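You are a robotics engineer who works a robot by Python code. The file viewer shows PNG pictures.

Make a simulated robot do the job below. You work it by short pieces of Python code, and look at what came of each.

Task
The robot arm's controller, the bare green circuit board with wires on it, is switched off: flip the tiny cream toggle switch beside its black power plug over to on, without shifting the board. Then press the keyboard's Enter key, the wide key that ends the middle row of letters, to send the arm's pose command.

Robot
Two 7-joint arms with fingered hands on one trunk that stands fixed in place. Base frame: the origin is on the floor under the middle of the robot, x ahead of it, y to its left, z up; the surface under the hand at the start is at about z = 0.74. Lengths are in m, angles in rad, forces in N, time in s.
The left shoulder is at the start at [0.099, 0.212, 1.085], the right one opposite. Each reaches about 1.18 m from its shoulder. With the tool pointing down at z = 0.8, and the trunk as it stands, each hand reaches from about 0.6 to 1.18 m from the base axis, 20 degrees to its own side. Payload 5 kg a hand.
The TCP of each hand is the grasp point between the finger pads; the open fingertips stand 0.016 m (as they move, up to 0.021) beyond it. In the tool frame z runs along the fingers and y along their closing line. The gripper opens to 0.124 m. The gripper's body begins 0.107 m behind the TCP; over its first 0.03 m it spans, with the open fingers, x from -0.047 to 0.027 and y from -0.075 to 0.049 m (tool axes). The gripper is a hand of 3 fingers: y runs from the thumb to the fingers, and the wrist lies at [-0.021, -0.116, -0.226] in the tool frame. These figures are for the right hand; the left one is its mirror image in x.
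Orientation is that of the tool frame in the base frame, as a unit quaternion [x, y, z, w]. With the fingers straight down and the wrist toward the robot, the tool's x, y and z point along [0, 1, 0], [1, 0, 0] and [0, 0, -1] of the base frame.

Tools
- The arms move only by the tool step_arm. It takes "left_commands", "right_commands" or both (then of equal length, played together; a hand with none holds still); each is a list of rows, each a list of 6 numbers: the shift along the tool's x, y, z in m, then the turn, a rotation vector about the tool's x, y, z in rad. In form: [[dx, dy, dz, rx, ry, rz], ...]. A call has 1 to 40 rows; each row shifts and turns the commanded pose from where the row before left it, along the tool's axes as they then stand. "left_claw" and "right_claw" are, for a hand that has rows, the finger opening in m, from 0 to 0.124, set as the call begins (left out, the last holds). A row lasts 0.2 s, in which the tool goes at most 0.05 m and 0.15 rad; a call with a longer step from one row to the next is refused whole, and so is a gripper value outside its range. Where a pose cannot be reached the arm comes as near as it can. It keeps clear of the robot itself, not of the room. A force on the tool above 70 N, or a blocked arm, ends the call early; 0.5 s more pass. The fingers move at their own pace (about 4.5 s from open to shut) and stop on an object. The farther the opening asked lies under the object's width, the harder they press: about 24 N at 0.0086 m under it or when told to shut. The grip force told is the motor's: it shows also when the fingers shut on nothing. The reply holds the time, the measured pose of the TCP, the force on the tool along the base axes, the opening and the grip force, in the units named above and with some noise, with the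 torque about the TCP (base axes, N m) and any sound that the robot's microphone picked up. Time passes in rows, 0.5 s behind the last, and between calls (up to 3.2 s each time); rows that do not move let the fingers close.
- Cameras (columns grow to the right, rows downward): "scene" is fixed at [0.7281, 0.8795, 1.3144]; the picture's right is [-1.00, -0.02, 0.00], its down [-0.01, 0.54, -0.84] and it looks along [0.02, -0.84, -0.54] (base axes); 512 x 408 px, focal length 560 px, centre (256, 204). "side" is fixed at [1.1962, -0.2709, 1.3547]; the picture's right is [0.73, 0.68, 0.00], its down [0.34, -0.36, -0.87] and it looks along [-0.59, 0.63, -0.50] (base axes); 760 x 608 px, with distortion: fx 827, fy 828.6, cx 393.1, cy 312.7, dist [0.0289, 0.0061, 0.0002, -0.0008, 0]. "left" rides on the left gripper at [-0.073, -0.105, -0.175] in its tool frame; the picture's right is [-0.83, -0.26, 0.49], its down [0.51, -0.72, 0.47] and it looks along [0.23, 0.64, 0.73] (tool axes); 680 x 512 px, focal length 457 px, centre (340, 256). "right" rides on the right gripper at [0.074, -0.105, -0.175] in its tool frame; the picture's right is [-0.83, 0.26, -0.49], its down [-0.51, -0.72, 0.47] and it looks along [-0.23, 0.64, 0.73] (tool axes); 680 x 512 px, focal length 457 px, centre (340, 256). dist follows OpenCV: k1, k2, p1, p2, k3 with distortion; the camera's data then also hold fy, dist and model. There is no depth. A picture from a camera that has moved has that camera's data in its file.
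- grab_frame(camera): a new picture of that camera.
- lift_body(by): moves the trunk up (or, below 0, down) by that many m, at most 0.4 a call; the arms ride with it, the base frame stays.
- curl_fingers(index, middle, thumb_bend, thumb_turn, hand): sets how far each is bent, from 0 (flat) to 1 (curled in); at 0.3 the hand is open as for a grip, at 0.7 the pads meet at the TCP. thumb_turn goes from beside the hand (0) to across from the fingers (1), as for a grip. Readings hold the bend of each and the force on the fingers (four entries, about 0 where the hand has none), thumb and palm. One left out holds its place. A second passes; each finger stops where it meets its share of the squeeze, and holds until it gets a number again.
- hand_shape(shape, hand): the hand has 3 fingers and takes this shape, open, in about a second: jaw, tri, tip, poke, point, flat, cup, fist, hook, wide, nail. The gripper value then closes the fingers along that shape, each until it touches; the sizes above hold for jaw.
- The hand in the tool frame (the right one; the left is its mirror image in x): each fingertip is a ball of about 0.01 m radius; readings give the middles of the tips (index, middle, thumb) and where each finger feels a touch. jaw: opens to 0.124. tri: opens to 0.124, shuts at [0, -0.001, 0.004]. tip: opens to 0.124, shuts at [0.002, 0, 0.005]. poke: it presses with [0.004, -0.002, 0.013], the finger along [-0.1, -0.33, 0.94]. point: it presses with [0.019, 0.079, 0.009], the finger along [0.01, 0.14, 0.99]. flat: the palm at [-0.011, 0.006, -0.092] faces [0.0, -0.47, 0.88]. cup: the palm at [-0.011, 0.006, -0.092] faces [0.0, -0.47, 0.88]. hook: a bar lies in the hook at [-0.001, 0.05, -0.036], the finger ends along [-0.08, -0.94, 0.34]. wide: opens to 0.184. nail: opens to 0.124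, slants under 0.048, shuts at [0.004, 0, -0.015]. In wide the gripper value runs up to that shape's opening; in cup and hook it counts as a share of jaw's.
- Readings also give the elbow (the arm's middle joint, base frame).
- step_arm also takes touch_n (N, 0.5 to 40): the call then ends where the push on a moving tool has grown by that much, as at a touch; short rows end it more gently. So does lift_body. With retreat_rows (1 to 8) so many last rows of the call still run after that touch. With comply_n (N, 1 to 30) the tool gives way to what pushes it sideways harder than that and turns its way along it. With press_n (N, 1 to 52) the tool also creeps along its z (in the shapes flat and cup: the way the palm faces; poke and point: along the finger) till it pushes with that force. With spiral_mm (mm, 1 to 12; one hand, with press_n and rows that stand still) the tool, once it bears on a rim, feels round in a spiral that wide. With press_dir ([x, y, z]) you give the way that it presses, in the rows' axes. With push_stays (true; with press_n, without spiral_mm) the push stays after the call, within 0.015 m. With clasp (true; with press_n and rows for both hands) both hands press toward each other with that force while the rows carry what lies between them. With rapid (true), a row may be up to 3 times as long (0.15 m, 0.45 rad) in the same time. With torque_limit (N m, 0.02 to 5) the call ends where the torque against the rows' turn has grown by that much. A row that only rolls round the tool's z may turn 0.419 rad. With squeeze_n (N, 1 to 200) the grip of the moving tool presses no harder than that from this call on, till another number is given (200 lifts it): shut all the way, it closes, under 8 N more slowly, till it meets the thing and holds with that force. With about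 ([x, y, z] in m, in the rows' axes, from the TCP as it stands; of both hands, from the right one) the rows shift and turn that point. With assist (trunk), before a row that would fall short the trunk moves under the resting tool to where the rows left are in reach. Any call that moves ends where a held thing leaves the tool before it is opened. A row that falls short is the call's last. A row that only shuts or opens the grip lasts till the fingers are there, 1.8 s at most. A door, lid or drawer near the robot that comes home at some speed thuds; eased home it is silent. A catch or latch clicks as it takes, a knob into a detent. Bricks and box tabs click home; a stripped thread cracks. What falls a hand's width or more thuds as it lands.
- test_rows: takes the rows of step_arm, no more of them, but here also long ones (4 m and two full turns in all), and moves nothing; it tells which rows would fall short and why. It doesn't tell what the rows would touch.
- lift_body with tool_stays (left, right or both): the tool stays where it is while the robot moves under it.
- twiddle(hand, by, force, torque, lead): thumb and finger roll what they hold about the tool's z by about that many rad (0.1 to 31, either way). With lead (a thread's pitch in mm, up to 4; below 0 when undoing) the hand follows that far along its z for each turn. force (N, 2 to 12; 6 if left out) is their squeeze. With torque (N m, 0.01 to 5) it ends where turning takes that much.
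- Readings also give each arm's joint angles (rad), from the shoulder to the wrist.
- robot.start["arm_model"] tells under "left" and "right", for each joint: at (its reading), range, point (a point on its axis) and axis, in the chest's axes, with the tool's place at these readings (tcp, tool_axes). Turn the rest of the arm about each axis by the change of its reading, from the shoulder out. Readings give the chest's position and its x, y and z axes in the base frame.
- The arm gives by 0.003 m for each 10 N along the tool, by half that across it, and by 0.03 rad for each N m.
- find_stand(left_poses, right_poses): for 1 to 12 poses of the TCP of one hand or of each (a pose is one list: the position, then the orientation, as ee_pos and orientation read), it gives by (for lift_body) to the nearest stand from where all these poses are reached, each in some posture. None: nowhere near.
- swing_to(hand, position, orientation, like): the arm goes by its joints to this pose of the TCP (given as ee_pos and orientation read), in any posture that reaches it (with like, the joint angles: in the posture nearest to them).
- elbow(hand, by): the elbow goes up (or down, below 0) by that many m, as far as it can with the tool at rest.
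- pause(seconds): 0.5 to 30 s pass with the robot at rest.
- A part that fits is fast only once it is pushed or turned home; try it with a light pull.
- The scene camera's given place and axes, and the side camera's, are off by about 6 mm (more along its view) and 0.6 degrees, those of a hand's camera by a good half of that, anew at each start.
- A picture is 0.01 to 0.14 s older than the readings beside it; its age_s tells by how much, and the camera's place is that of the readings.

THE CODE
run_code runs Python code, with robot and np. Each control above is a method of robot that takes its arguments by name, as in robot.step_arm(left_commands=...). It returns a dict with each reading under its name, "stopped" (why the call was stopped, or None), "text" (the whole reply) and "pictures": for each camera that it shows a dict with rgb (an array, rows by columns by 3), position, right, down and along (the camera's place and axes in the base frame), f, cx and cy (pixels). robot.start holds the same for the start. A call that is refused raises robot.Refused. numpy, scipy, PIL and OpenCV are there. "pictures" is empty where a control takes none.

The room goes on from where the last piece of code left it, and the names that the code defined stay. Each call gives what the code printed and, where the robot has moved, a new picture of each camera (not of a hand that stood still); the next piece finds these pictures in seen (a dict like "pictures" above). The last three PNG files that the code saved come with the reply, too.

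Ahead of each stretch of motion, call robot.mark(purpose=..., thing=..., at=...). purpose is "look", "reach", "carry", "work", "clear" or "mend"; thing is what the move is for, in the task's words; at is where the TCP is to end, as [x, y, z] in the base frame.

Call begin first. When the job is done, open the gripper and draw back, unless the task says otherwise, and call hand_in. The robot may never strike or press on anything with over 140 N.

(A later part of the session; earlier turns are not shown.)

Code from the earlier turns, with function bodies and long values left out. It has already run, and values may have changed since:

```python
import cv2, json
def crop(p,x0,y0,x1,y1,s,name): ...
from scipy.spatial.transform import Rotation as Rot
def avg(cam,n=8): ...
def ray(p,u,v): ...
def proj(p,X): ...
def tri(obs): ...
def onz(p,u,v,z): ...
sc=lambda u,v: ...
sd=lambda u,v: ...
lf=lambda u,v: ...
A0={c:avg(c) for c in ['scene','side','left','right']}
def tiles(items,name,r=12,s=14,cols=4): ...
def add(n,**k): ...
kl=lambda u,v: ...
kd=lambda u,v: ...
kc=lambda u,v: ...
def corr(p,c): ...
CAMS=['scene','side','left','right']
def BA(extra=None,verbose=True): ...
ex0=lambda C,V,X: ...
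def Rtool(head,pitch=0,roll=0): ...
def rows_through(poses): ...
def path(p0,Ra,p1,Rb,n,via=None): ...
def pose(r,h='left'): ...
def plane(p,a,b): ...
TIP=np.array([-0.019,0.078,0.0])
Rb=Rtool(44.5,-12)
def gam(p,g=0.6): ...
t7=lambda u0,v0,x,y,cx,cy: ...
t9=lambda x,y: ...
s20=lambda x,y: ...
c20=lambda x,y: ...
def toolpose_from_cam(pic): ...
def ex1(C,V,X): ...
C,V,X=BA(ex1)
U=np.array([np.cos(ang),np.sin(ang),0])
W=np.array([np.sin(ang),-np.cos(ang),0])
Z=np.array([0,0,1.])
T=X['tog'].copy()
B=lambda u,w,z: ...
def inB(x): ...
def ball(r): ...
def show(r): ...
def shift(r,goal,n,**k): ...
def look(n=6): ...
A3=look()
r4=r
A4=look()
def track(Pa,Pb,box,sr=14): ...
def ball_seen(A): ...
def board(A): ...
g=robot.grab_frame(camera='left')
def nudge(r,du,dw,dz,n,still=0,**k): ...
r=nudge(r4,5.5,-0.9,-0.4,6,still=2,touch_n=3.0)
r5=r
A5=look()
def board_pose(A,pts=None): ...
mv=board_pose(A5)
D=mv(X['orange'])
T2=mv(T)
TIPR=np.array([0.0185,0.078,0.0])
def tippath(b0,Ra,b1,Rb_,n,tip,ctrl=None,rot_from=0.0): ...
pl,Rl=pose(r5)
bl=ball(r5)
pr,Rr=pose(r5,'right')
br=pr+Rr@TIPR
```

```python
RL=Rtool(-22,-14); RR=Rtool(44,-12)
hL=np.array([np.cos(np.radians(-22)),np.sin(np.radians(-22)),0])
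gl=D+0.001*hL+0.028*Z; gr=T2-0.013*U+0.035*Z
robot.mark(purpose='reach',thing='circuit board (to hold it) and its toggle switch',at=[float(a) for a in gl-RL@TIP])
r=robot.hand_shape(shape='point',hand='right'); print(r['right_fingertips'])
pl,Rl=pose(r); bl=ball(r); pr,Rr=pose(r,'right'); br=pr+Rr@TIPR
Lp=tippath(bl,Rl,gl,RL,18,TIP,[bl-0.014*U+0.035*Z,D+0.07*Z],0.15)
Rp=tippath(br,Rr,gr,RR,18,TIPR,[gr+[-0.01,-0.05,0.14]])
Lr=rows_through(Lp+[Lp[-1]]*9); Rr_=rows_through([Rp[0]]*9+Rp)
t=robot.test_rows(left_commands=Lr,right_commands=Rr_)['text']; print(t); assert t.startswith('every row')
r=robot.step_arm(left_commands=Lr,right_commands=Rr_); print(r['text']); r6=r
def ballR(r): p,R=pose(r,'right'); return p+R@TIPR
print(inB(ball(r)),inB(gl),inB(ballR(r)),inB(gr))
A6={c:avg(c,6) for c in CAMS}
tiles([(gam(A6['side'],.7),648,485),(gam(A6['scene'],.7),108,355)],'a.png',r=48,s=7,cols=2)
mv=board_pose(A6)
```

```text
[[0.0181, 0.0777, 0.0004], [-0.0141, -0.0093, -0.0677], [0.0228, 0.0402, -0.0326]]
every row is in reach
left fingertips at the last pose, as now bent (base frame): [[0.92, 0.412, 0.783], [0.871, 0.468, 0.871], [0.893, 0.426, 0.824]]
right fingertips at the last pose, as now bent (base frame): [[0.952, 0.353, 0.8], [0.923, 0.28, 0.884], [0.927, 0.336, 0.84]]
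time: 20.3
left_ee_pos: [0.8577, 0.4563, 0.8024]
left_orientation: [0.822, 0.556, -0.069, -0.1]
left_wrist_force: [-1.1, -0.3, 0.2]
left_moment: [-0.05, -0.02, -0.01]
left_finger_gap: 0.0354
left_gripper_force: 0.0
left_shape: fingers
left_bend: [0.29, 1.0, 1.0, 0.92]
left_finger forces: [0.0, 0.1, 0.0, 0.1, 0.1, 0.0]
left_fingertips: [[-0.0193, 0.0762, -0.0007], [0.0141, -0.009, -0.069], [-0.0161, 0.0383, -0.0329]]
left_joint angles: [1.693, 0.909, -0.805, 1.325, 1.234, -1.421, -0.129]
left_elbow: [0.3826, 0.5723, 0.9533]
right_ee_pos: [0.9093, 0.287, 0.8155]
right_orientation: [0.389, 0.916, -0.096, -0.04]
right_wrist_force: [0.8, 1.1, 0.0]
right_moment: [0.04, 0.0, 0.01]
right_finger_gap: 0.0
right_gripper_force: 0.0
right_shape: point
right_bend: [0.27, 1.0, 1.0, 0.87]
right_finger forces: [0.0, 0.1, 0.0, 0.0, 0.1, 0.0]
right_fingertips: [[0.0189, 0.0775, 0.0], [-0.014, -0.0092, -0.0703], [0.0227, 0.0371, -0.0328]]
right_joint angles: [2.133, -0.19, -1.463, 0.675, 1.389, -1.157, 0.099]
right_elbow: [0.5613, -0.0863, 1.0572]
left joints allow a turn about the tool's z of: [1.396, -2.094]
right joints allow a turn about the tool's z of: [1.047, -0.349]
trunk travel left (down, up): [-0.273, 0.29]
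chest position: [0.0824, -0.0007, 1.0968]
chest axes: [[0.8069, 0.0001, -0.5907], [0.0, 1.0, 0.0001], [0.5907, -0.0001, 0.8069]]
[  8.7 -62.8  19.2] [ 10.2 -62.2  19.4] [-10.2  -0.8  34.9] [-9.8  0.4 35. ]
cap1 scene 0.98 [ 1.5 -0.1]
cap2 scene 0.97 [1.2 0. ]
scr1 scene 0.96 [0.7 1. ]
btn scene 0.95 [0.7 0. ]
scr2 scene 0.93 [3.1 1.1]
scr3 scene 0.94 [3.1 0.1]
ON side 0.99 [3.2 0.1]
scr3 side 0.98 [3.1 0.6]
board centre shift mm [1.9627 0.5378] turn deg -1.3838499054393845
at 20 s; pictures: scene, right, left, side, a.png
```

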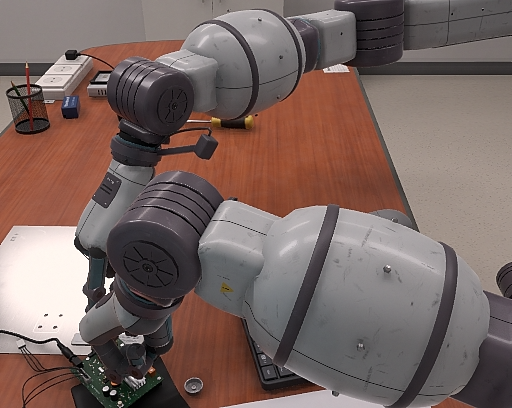

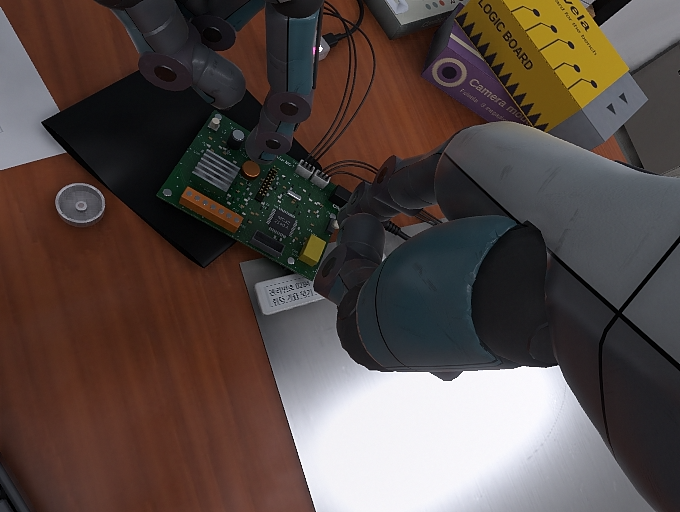

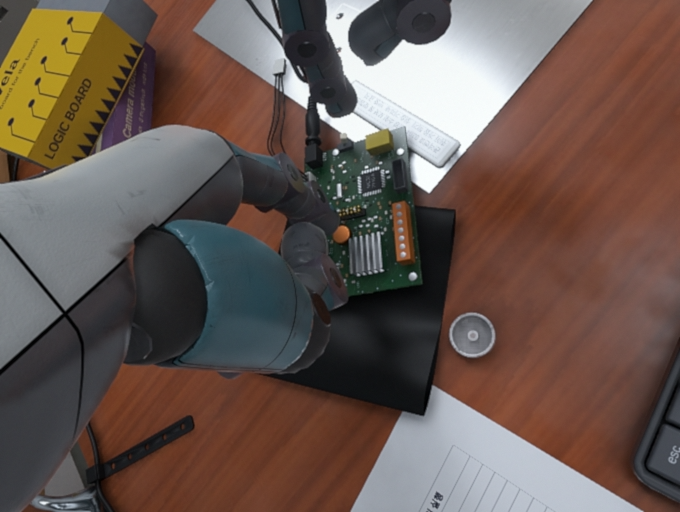

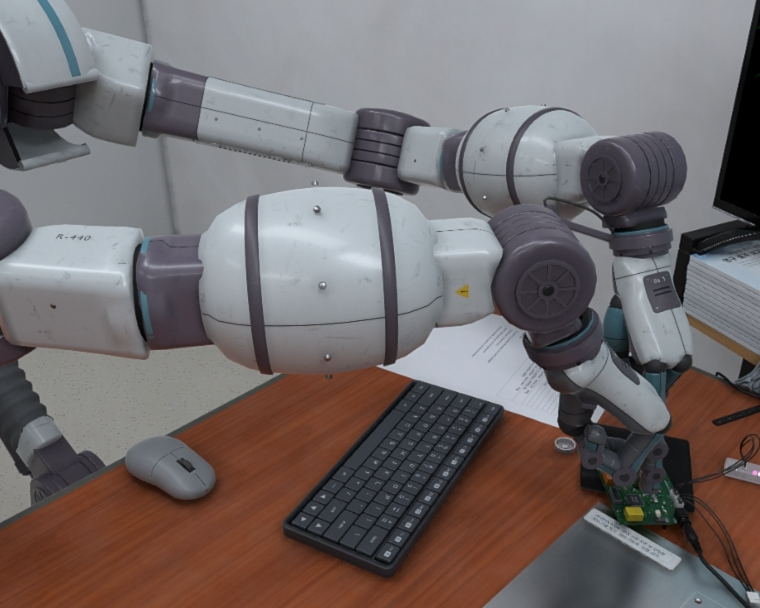

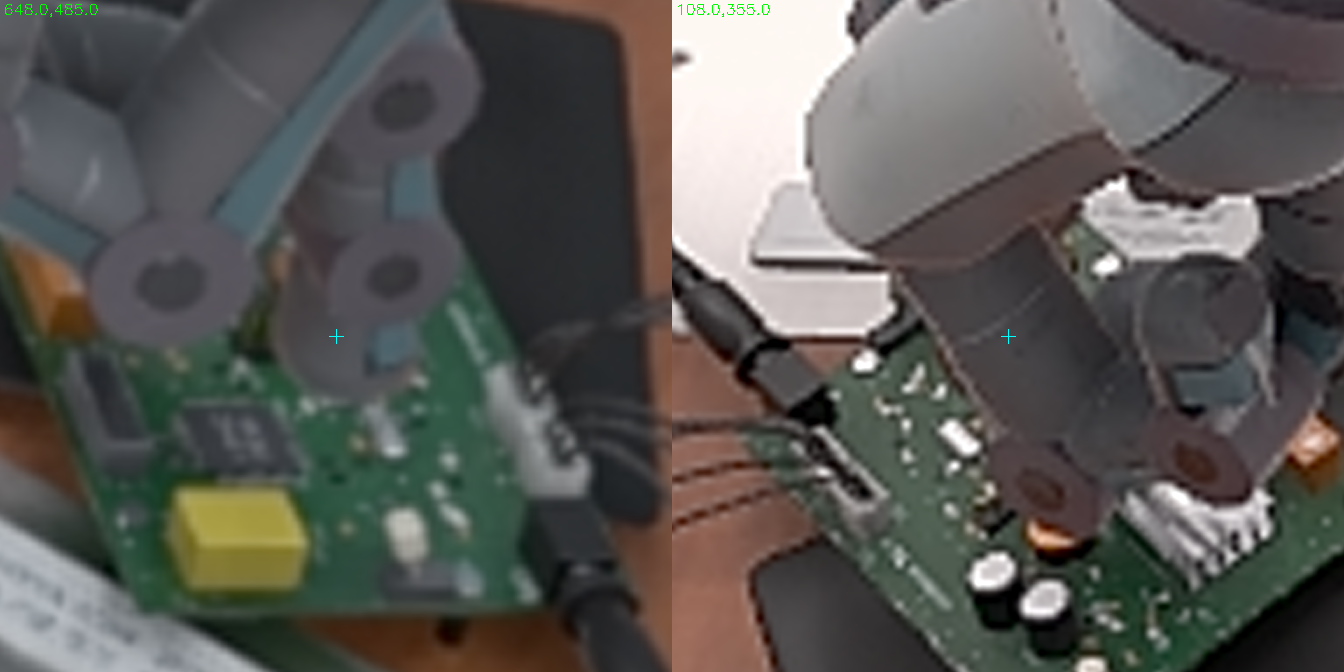

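```python
robot.mark(purpose='work',thing='circuit board (hold it down)',at=[float(a) for a in D+0.001*hL+0.0095*Z-RL@TIP])
r=nudge(r6,0.7,0.3,-17,5,touch_n=1.5); show(r)
p,R=pose(r)
r=robot.step_arm(left_commands=[[0]*6]*8,press_n=7,press_dir=[float(a) for a in R.T@(-Z)],push_stays=True); show(r); print(r['text'][-300:]); r7=r
A7={c:avg(c,6) for c in CAMS}
mv=board_pose(A7)
Lc=corr(A7['left'],C['left']); Rc=corr(A7['right'],C['right'])
uvL=np.round(proj(Lc,T2)); print(proj(Lc,T2),proj(Lc,ballR(r)),proj(V['Sd'],ballR(r)))
tiles([(gam(A7['left'],.8),uvL[0],uvL[1]-15),(gam(A7['right'],.7),*np.round(proj(Rc,D)))],'a.png',r=48,s=7,cols=2)
```

```text
stopped None ball [ 12.1 -63.5   0.8] {'left_wrist_force': [-0.7, -0.4, 0.1], 'left_moment': [0.0, 0.01, 0.04], 'left_gripper_force': 0.3, 'left_finger forces': [0.1, 0.0, 0.0, 0.1, 0.0, 0.0], 'left_fingertips': [[-0.0193, 0.0762, -0.0007], [0.0141, -0.009, -0.069], [-0.0161, 0.0383, -0.0329]]} []
stopped None ball [ 12.  -62.8   0.6] {'left_wrist_force': [-0.5, -0.2, 6.7], 'left_mean force': [-0.72, 0.32, 5.25], 'left_moment': [-0.29, -0.38, -0.03], 'left_gripper_force': 2.4, 'left_finger forces': [4.5, 0.0, 0.0, 0.0, 0.1, 0.1], 'left_fingertips': [[-0.0193, 0.0776, -0.0014], [0.0141, -0.009, -0.069], [-0.0161, 0.0383, -0.0329]], 'left_touch': [[-0.0211, 0.0855, 0.0068], None, None]} []
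7, 1.388, -1.157, 0.099]
right_elbow: [0.5606, -0.0847, 1.0556]
left joints allow a turn about the tool's z of: [1.396, -1.745]
trunk travel left (down, up): [-0.273, 0.29]
chest position: [0.0821, -0.0004, 1.097]
chest axes: [[0.8071, 0.0002, -0.5904], [0.0, 1.0, 0.0003], [0.5904, -0.0002, 0.8071]]
cap1 scene 0.97 [2.6 2. ]
scr1 scene 0.95 [1.9 2.4]
btn scene 0.96 [1.9 1.9]
scr3 scene 0.9 [3.1 2.4]
ON side 0.98 [3.2 2.2]
scr3 side 0.99 [3.3 1.9]
board centre shift mm [2.6015 2.2723] turn deg -0.6825933290038096
[338.2857 119.3283] [334.4679  77.6348] [648.9194 484.0401]
at 24 s; pictures: scene, left, side, a.png
```

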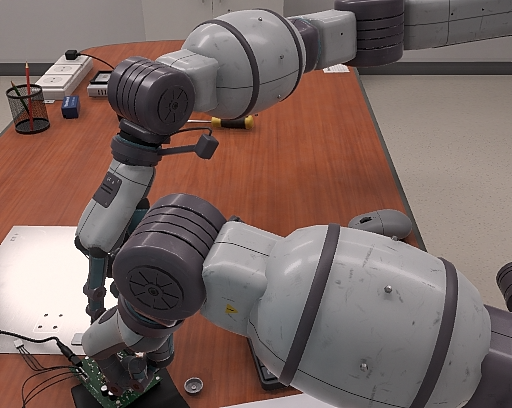

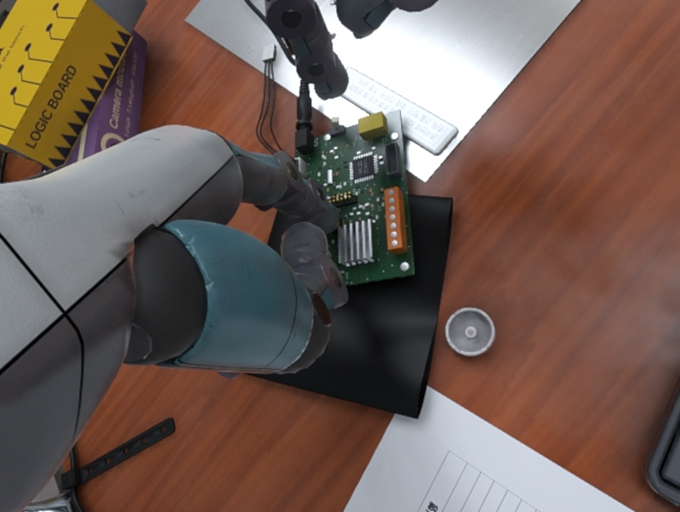

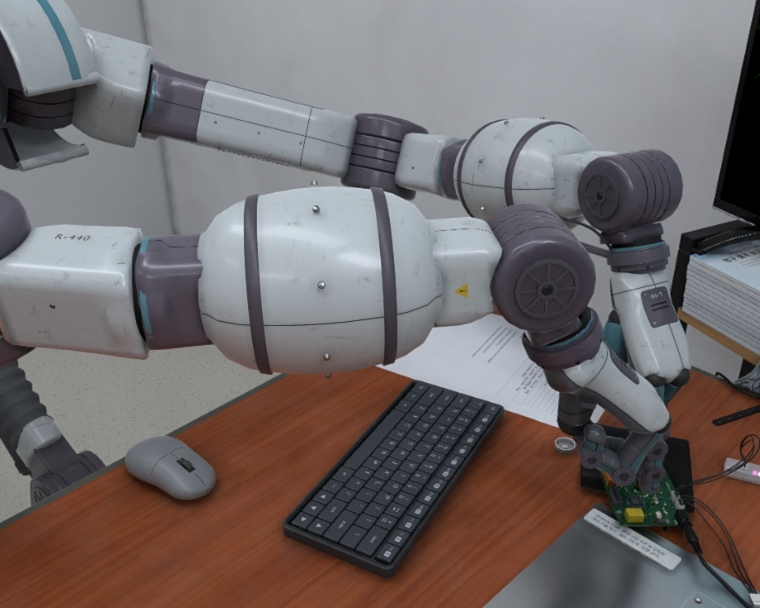

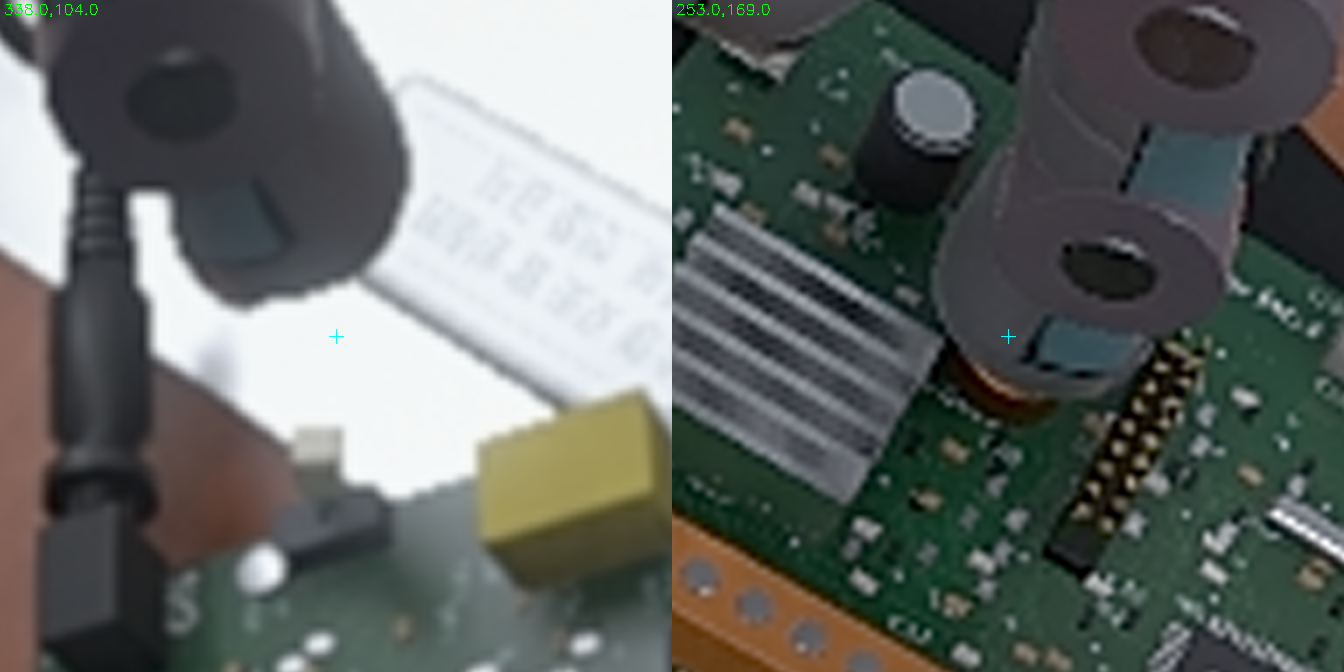

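```python
p,R=pose(r7)
robot.mark(purpose='mend',thing='circuit board (ease it back to its place)',at=[float(a) for a in p+(-2.8*U-1.8*W)/1000])
r=nudge(r7,-2.8,-1.8,0,4,still=2,press_n=7,press_dir=[float(a) for a in R.T@(-Z)],push_stays=True); show(r); r8=r
A8={c:avg(c,6) for c in CAMS}
mv=board_pose(A8); T2=mv(T); print('toggle',inB(T2),'right ball',inB(ballR(r)))
Lc=corr(A8['left'],C['left'])
uvL=np.round(proj(Lc,T2)); print(proj(Lc,T2),proj(Lc,ballR(r)),proj(V['Sd'],T2),proj(V['Sd'],ballR(r)))
tiles([(gam(A8['left'],.8),uvL[0],uvL[1]-20),(gam(A8['side'],.7),650,498)],'a.png',r=38,s=9,cols=2)
```

```text
stopped None ball [  8.8 -65.1  -0.4] {'left_wrist_force': [1.0, 0.3, 6.0], 'left_mean force': [0.58, 0.78, 6.79], 'left_moment': [-0.3, -0.52, 0.13], 'left_gripper_force': 3.3, 'left_finger forces': [6.8, 0.0, 0.0, 0.0, 0.0, 0.0], 'left_fingertips': [[-0.0195, 0.0801, -0.001], [0.0141, -0.009, -0.069], [-0.0161, 0.0383, -0.0329]], 'left_touch': [[-0.0207, 0.0864, 0.0068], None, None]} []
cap1 scene 0.98 [1.6 1.5]
scr1 scene 0.96 [0.7 2.6]
btn scene 0.95 [0.7 1.3]
scr3 scene 0.94 [2.8 1.9]
ON side 0.98 [2.8 1.5]
scr3 side 0.98 [3.  1.7]
board centre shift mm [1.8134 2.006 ] turn deg -1.2573099771056906
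toggle [2.9 2.  0. ] right ball [-10.6  -0.9  35.4]
[333.7096 118.2363] [328.4914  78.7522] [657.9271 512.623 ] [648.8755 483.9488]
at 26 s; pictures: scene, left, side, a.png
```

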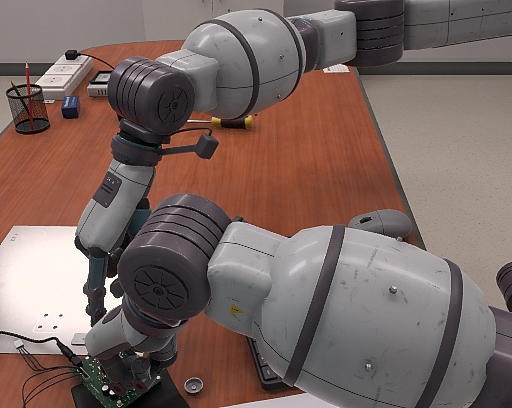

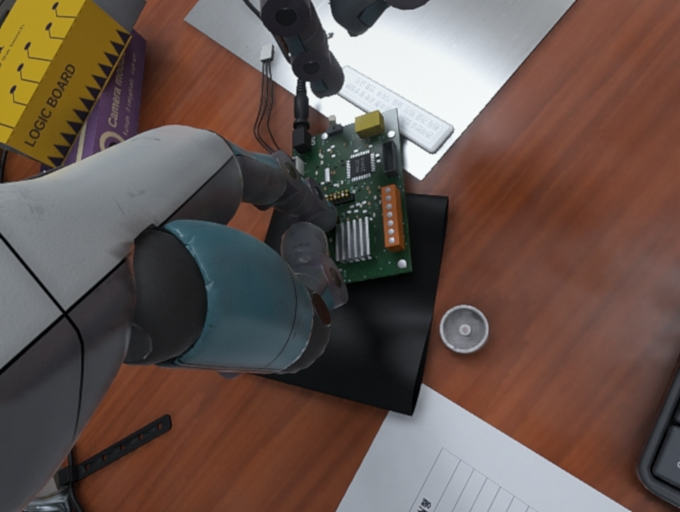

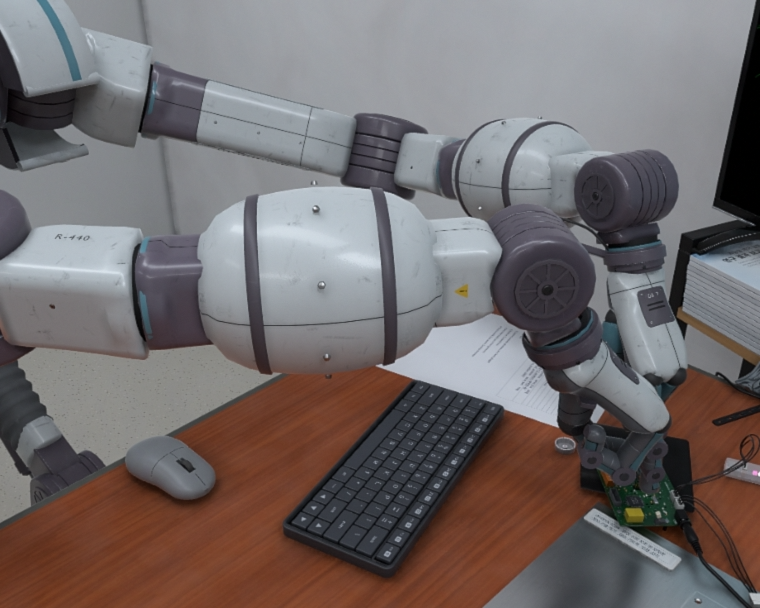

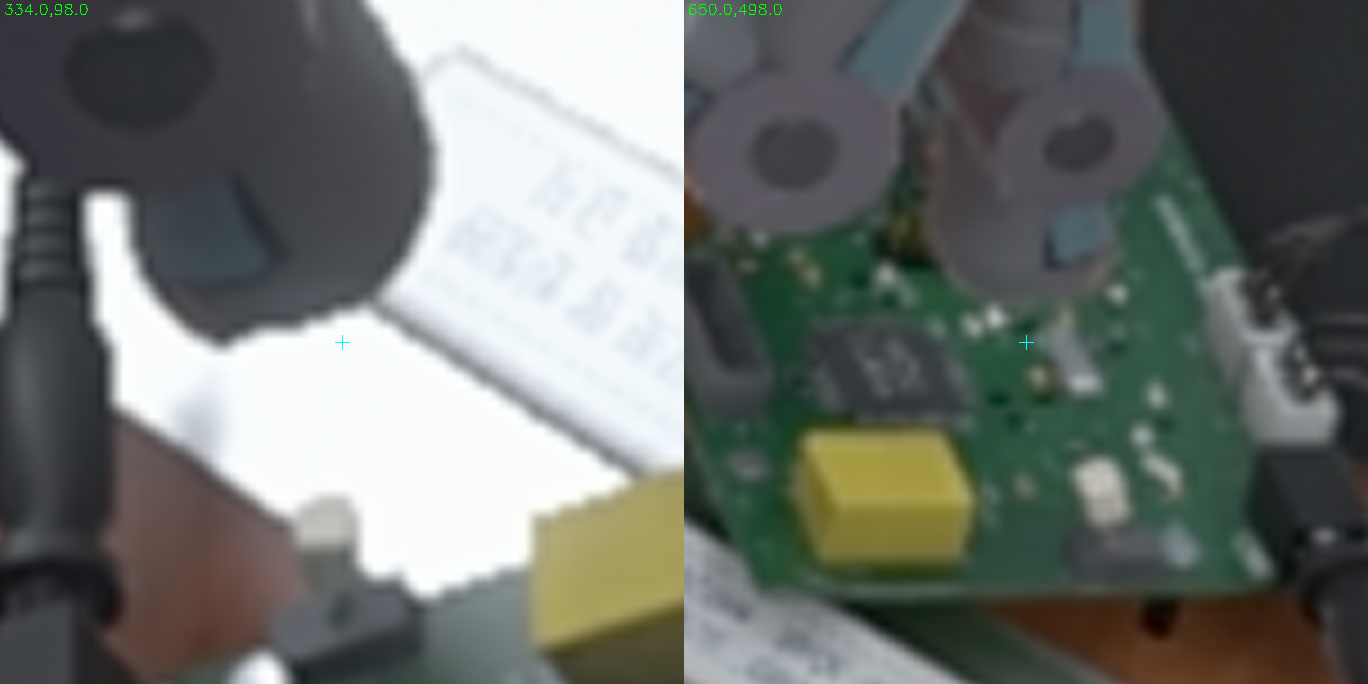

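```python
x,e=tri([(Lc,327.7,79.8),(V['Sd'],649.6,483.3)]); print('ball seen',inB(x),e)
x2,e=tri([(Lc,332.2,118.3),(V['Sd'],657.8,512.6)]); print('toggle seen',inB(x2),e)
def nudgeR(r,du,dw,dz,n,still=0,ease=False,**k):
    p,R=pose(r,'right'); d=(du*U+dw*W+dz*Z)/1000
    rows=rows_through(path(p,R,p+d,R,n)) if ease else [[float(a) for a in R.T@d/n]+[0,0,0]]*n
    return robot.step_arm(right_commands=rows+[[0]*6]*still,**k)
def showR(r):
    print('stopped',r['stopped'],'ballR',inB(ballR(r)),'ballL',inB(ball(r)),{k:r[k] for k in r if any(s in k for s in['wrist_force','mean','touch','finger forces','sound'])},r['right_fingertips'][0])
    print([l for l in r['text'].split('\n') if not l.startswith(('left','right','chest','trunk'))])
def look2():
    A={c:avg(c,6) for c in ['scene','side','left']}
    Lc=corr(A['left'],C['left'])
    tiles([(gam(A['left'],.8),334,112),(gam(A['side'],.7),655,508)],'a.png',r=30,s=11,cols=2)
    d1,v1=track(A8['side'],A['side'],(644,470,660,491),34); d2,v2=track(A8['left'],A['left'],(312,62,336,94),44)
    x,e=tri([(V['Sd'],649.6+d1[0],483.3+d1[1]),(Lc,327.7+d2[0],79.8+d2[1])]); print('ball seen',inB(x),v1,v2,e)
    return A
robot.mark(purpose='reach',thing='cream toggle switch',at=[float(a) for a in B(-9,2.3,6)-RR@TIPR])
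b=inB(ballR(r8))
r=nudgeR(r8,-9.3-b[0],2.3-b[1],6.8-b[2],8,ease=True,touch_n=2.0); showR(r); r9=r
A9=look2(); mv=board_pose(A9)
```

```text
ball seen [-10.   -1.5  35.6] [array([-0.4, -0. ]), array([-0.2,  0.1])]
toggle seen [3.3 1.9 0.2] [array([0.8, 0. ]), array([ 0.5, -0.2])]
stopped None ballR [-8.8  1.8  7.6] ballL [  8.8 -65.1  -0.5] {'left_wrist_force': [0.9, 0.0, 6.6], 'left_finger forces': [7.2, 0.0, 0.0, 0.0, 0.0, 0.0], 'left_touch': [[-0.0206, 0.0874, 0.0058], None, None], 'right_wrist_force': [-0.7, -0.1, -0.1], 'right_finger forces': [0.0, 0.0, 0.0, 0.1, 0.0, 0.0]} [0.0189, 0.0775, 0.0]
['time: 28.0']
ball seen [-9.5 14.4 21.6] 0.84 0.9 [array([ 4.9, -1.8]), array([8.8, 0. ])]
cap1 scene 0.98 [1.6 1.5]
scr1 scene 0.94 [0.7 2.6]
btn scene 0.95 [0.7 1.5]
scr3 scene 0.93 [2.7 2.1]
ON side 0.97 [2.9 1.7]
scr3 side 0.97 [3.  1.9]
board centre shift mm [1.8156 2.1345] turn deg -1.2335261419462198
at 28 s; pictures: scene, right, side, a.png
```

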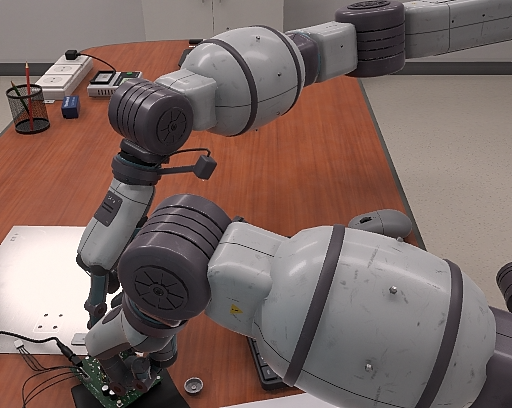

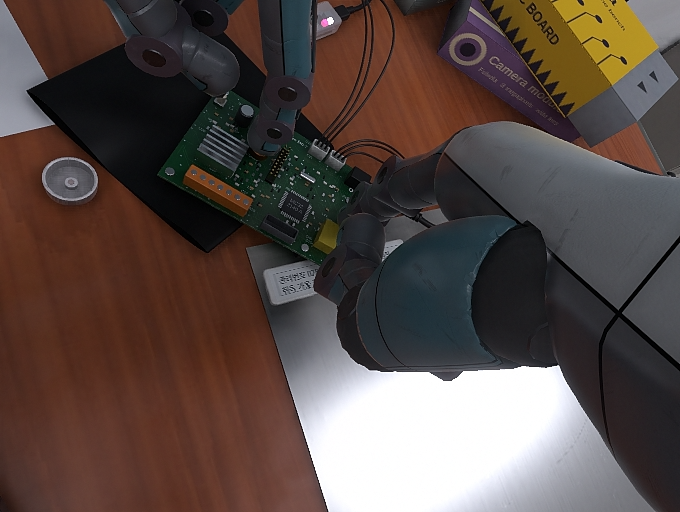

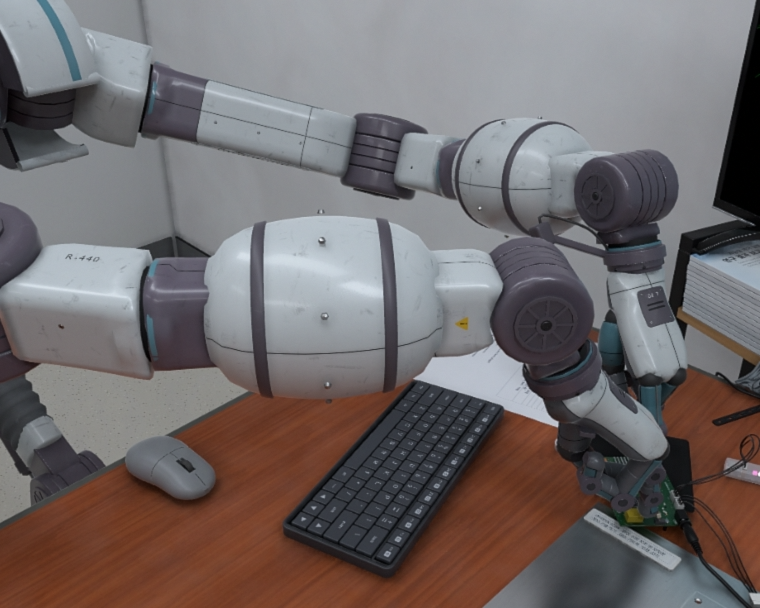

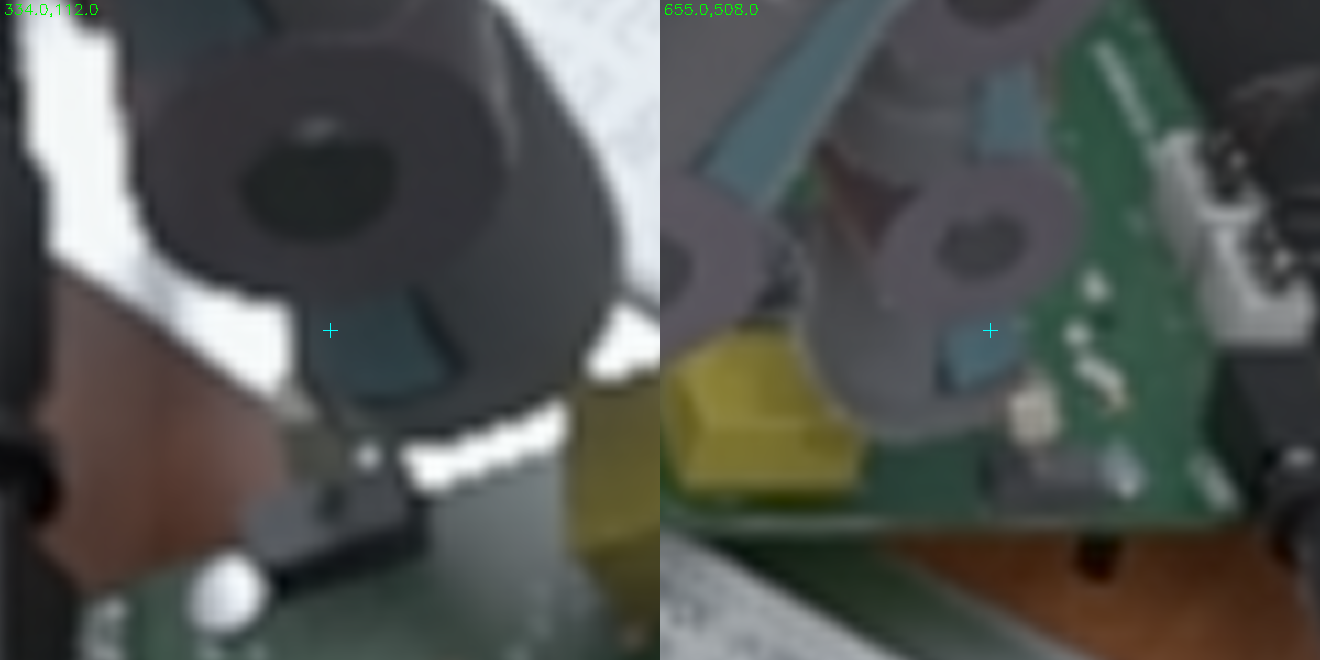

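```python
Lc=corr(A9['left'],C['left'])
x,e=tri([(Lc,345.4,107.3),(V['Sd'],648,507.5)]); print('ball seen',inB(x),e)
bs=inB(x); assert abs(bs[1]-2)<2.5 and 6<bs[2]<9.5
def look2():
    A={c:avg(c,6) for c in ['scene','side','left']}
    Lc=corr(A['left'],C['left'])
    tiles([(gam(A['left'],.7),330,114),(gam(A['side'],.7),657,510)],'a.png',r=30,s=11,cols=2)
    d1,v1=track(A9['side'],A['side'],(644,482,661,512),16); d2,v2=track(A9['left'],A['left'],(322,86,350,116),24)
    x,e=tri([(V['Sd'],648+d1[0],507.5+d1[1]),(Lc,345.4+d2[0],107.3+d2[1])]); print('ball seen',inB(x),v1,v2,e)
    return A
robot.mark(purpose='work',thing='cream toggle switch',at=[float(a) for a in B(0,2,5.5)-RR@TIPR])
p,R=pose(r9,'right'); dz=5.3-(bs[2]+7.6)/2; dw=2.0-(bs[1]+1.8)/2
steps=[(0.8,dw/2,dz*0.6),(1,dw/2,dz*0.4)]+[(0.8,0,0)]*5
rows=[[float(a) for a in R.T@(s[0]*U+s[1]*W+s[2]*Z)/1000]+[0,0,0] for s in steps]+[[0]*6]*2
r=robot.step_arm(right_commands=rows,touch_n=3.5); showR(r); r10=r
A10=look2(); mv=board_pose(A10)
```

```text
ball seen [-8.   1.7  6.9] [array([0.1, 0. ]), array([ 0.1, -0. ])]
stopped None ballR [-2.4  2.   5.2] ballL [  8.8 -65.2  -0.5] {'left_wrist_force': [1.1, 1.0, 7.2], 'left_mean force': [0.71, 0.84, 6.93], 'left_finger forces': [7.1, 0.0, 0.1, 0.1, 0.0, 0.0], 'left_touch': [[-0.0213, 0.0884, 0.0061], None, None], 'right_wrist_force': [0.3, -1.2, 0.0], 'right_mean force': [-0.1, -0.05, 0.08], 'right_finger forces': [0.0, 0.1, 0.0, 0.0, 0.0, 0.0]} [0.0197, 0.0772, -0.0009]
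['time: 30.7']
ball seen [-0.3  0.2  4.1] 0.73 0.74 [array([-1.2,  0.4]), array([-2.1, -0. ])]
cap1 scene 0.98 [1.6 1.5]
scr1 scene 0.94 [0.7 2.6]
btn scene 0.95 [0.6 1.4]
scr3 scene 0.94 [2.7 2.1]
ON side 0.97 [2.9 1.7]
scr3 side 0.96 [3. 2.]
board centre shift mm [1.7965 2.1398] turn deg -1.2596116385727485
at 31 s; pictures: scene, right, side, a.png
```

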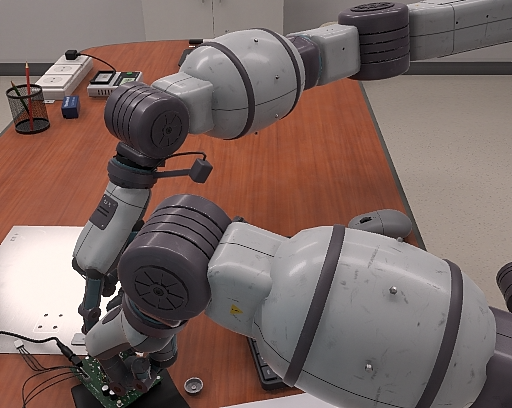

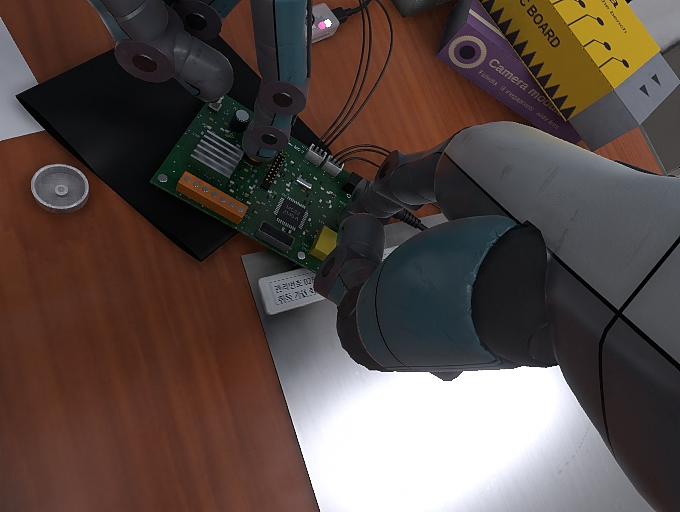

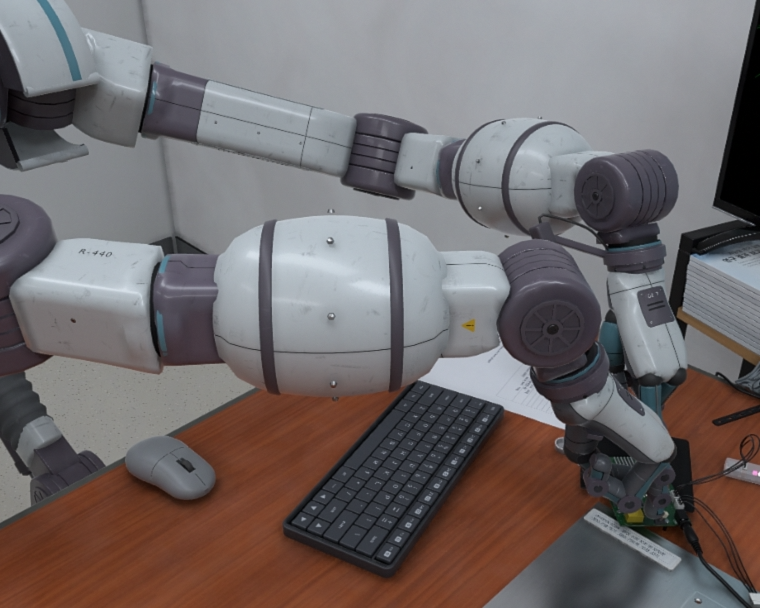

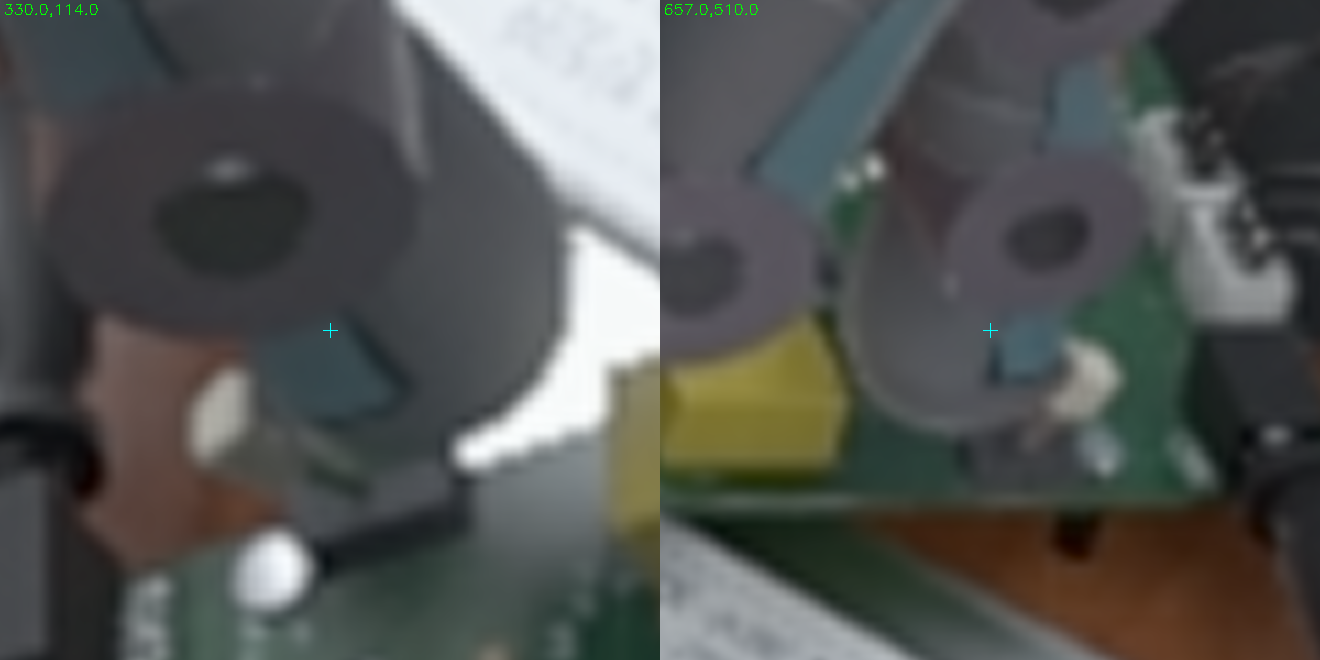

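```python
r=r10
E=X['enter'].copy()
kx=X['back']-X['enter']; print(kx); kl_=X['f7']-X['f12']; kl_[2]=0; kl_/=np.linalg.norm(kl_); ks=np.array([kl_[1],-kl_[0],0]); print('key axes',kl_,ks)
# key corners in the first side and left pictures
for nm,v,pts in [('side',V['Sd'],[kd(447,421),kd(536,446),kd(407,606),kd(319,573)]),('left',V['L0'],[kl(822,267),kl(921,316),kl(722,497),kl(627,444)])]:
    cs=np.array([onz(v,*q,E[2]) for q in pts]); print(nm,np.round(1000*np.c_[(cs-E)@ks,(cs-E)@kl_],1).tolist())
RE=Rtool(55,-18); hE=np.array([np.cos(np.radians(55)),np.sin(np.radians(55)),0])
gE=E-0.001*ks-0.002*kl_+0.035*Z
pl,Rl=pose(r); bl=ball(r); pr,Rr=pose(r,'right'); br=ballR(r)
Lp=[(pl+z*Z/1000,Rl) for z in [0,1,2,3,4.5,7]]
Rh=Rtool(0,0); bh=np.array([0.56,0.42,1.06])+Rh@TIP
Lp+=tippath(bl+0.007*Z,Rl,bh,Rh,22,TIP,[bl+0.14*Z+[-0.01,0,0],bh+[0.12,0,-0.05]],0.1)[1:]
Rp=tippath(br,Rr,gE,RE,27,TIPR,[br-0.02*U+0.08*Z,gE+0.10*Z+0.02*U],0.15)
Lr=rows_through(Lp); Rr_=rows_through(Rp)
t=robot.test_rows(left_commands=Lr+[[0]*6],right_commands=Rr_+[[float(a) for a in RE.T@(-0.03*Z)]+[0,0,0]])['text']; print(t); assert t.startswith('every row')
robot.mark(purpose='reach',thing="keyboard's Enter key",at=[float(a) for a in gE-RE@TIPR])
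r=robot.step_arm(left_commands=Lr,right_commands=Rr_); print(r['text']); r11=r
A11={c:avg(c,6) for c in CAMS}
mv=board_pose(A11)
inK=lambda x:np.round(1000*np.array([(x-E)@ks,(x-E)@kl_,(x-E)[2]]),1)
print('ball',inK(ballR(r)))
cc={c:corr(A11[c],C[c]) for c in CAMS}
for c in CAMS: print(c,proj(cc[c],ballR(r)),proj(cc[c],E))
tiles([(gam(A11[c],.7),*np.round(proj(cc[c],ballR(r)),1)) for c in CAMS],'a.png',r=36,s=8,cols=2)
tiles([(gam(A0['side'],.7),645,495),(gam(A11['side'],.7),645,495)],'b.png',r=48,s=7,cols=2)
```

```text
[ 0.037   0.0072 -0.0002]
key axes [-0.2549  0.967   0.    ] [0.967  0.2549 0.    ]
side [[-8.4, 18.7], [8.0, 20.8], [8.0, -20.8], [-8.6, -21.4]]
left [[7.8, -20.0], [-9.1, -20.0], [-9.6, 21.0], [7.4, 21.1]]
every row is in reach
left fingertips at the last pose, as now bent (base frame): [[0.644, 0.398, 1.06], [0.557, 0.431, 1.13], [0.603, 0.401, 1.092]]
right fingertips at the last pose, as now bent (base frame): [[0.736, 0.133, 0.763], [0.728, 0.064, 0.856], [0.716, 0.112, 0.806]]
time: 37.3
left_ee_pos: [0.5633, 0.4174, 1.0609]
left_orientation: [0.711, 0.703, -0.003, -0.011]
left_wrist_force: [-0.4, -0.4, -0.2]
left_moment: [0.0, -0.01, 0.03]
left_finger_gap: 0.0356
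left_gripper_force: 0.1
left_shape: fingers
left_bend: [0.28, 1.0, 1.0, 0.92]
left_finger forces: [0.0, 0.0, 0.0, 0.1, 0.1, 0.0]
left_fingertips: [[-0.0188, 0.0778, -0.0001], [0.0141, -0.009, -0.069], [-0.0161, 0.0383, -0.0329]]
left_joint angles: [1.656, 1.538, -0.485, 2.241, 1.491, -1.525, 0.67]
left_elbow: [0.1425, 0.6881, 1.0944]
right_ee_pos: [0.7103, 0.0629, 0.8186]
right_orientation: [0.301, 0.941, -0.147, -0.046]
right_wrist_force: [0.0, 0.5, 0.4]
right_moment: [0.02, 0.0, 0.0]
right_finger_gap: 0.119
right_gripper_force: 0.1
right_shape: point
right_bend: [0.28, 1.0, 1.0, 0.87]
right_finger forces: [0.1, 0.0, 0.0, 0.0, 0.1, 0.0]
right_fingertips: [[0.0197, 0.0772, -0.0009], [-0.014, -0.0092, -0.0703], [0.0227, 0.0371, -0.0328]]
right_joint angles: [2.11, 0.468, -1.491, 1.752, 1.384, -1.306, 0.337]
right_elbow: [0.5419, -0.3958, 1.048]
left joints allow a turn about the tool's z of: [2.094, -0.698]
right joints allow a turn about the tool's z of: [2.967, -2.967]
trunk travel left (down, up): [-0.273, 0.29]
chest position: [0.0828, -0.0015, 1.0961]
chest axes: [[0.8068, 0.0, -0.5908], [0.0, 1.0, 0.0], [0.5908, 0.0, 0.8068]]
orange scene 0.97 [0.  0.5]
cap1 scene 0.98 [-0.3  0. ]
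cap2 scene 0.97 [-1.   0.1]
scr1 scene 0.99 [-1.8  2.7]
btn scene 0.94 [-1.8  0.1]
scr2 scene 0.97 [2.3 2.6]
scr3 scene 0.96 [2.7 0.5]
ON side 0.99 [2.9 0.3]
scr3 side 0.94 [2.7 1. ]
board centre shift mm [0.5077 1.2471] turn deg -2.709699899823195
ball [ 0.5 -2.3 37.2]
scene [263.5218 228.8668] [264.2297 247.986 ]
side [339.8622 498.0697] [341.9409 524.6587]
left [649.2294 144.0114] [647.6249 167.8549]
right [358.5972 217.3116] [331.4617 232.0898]
at 37 s; pictures: scene, right, left, side, a.png, b.png
```

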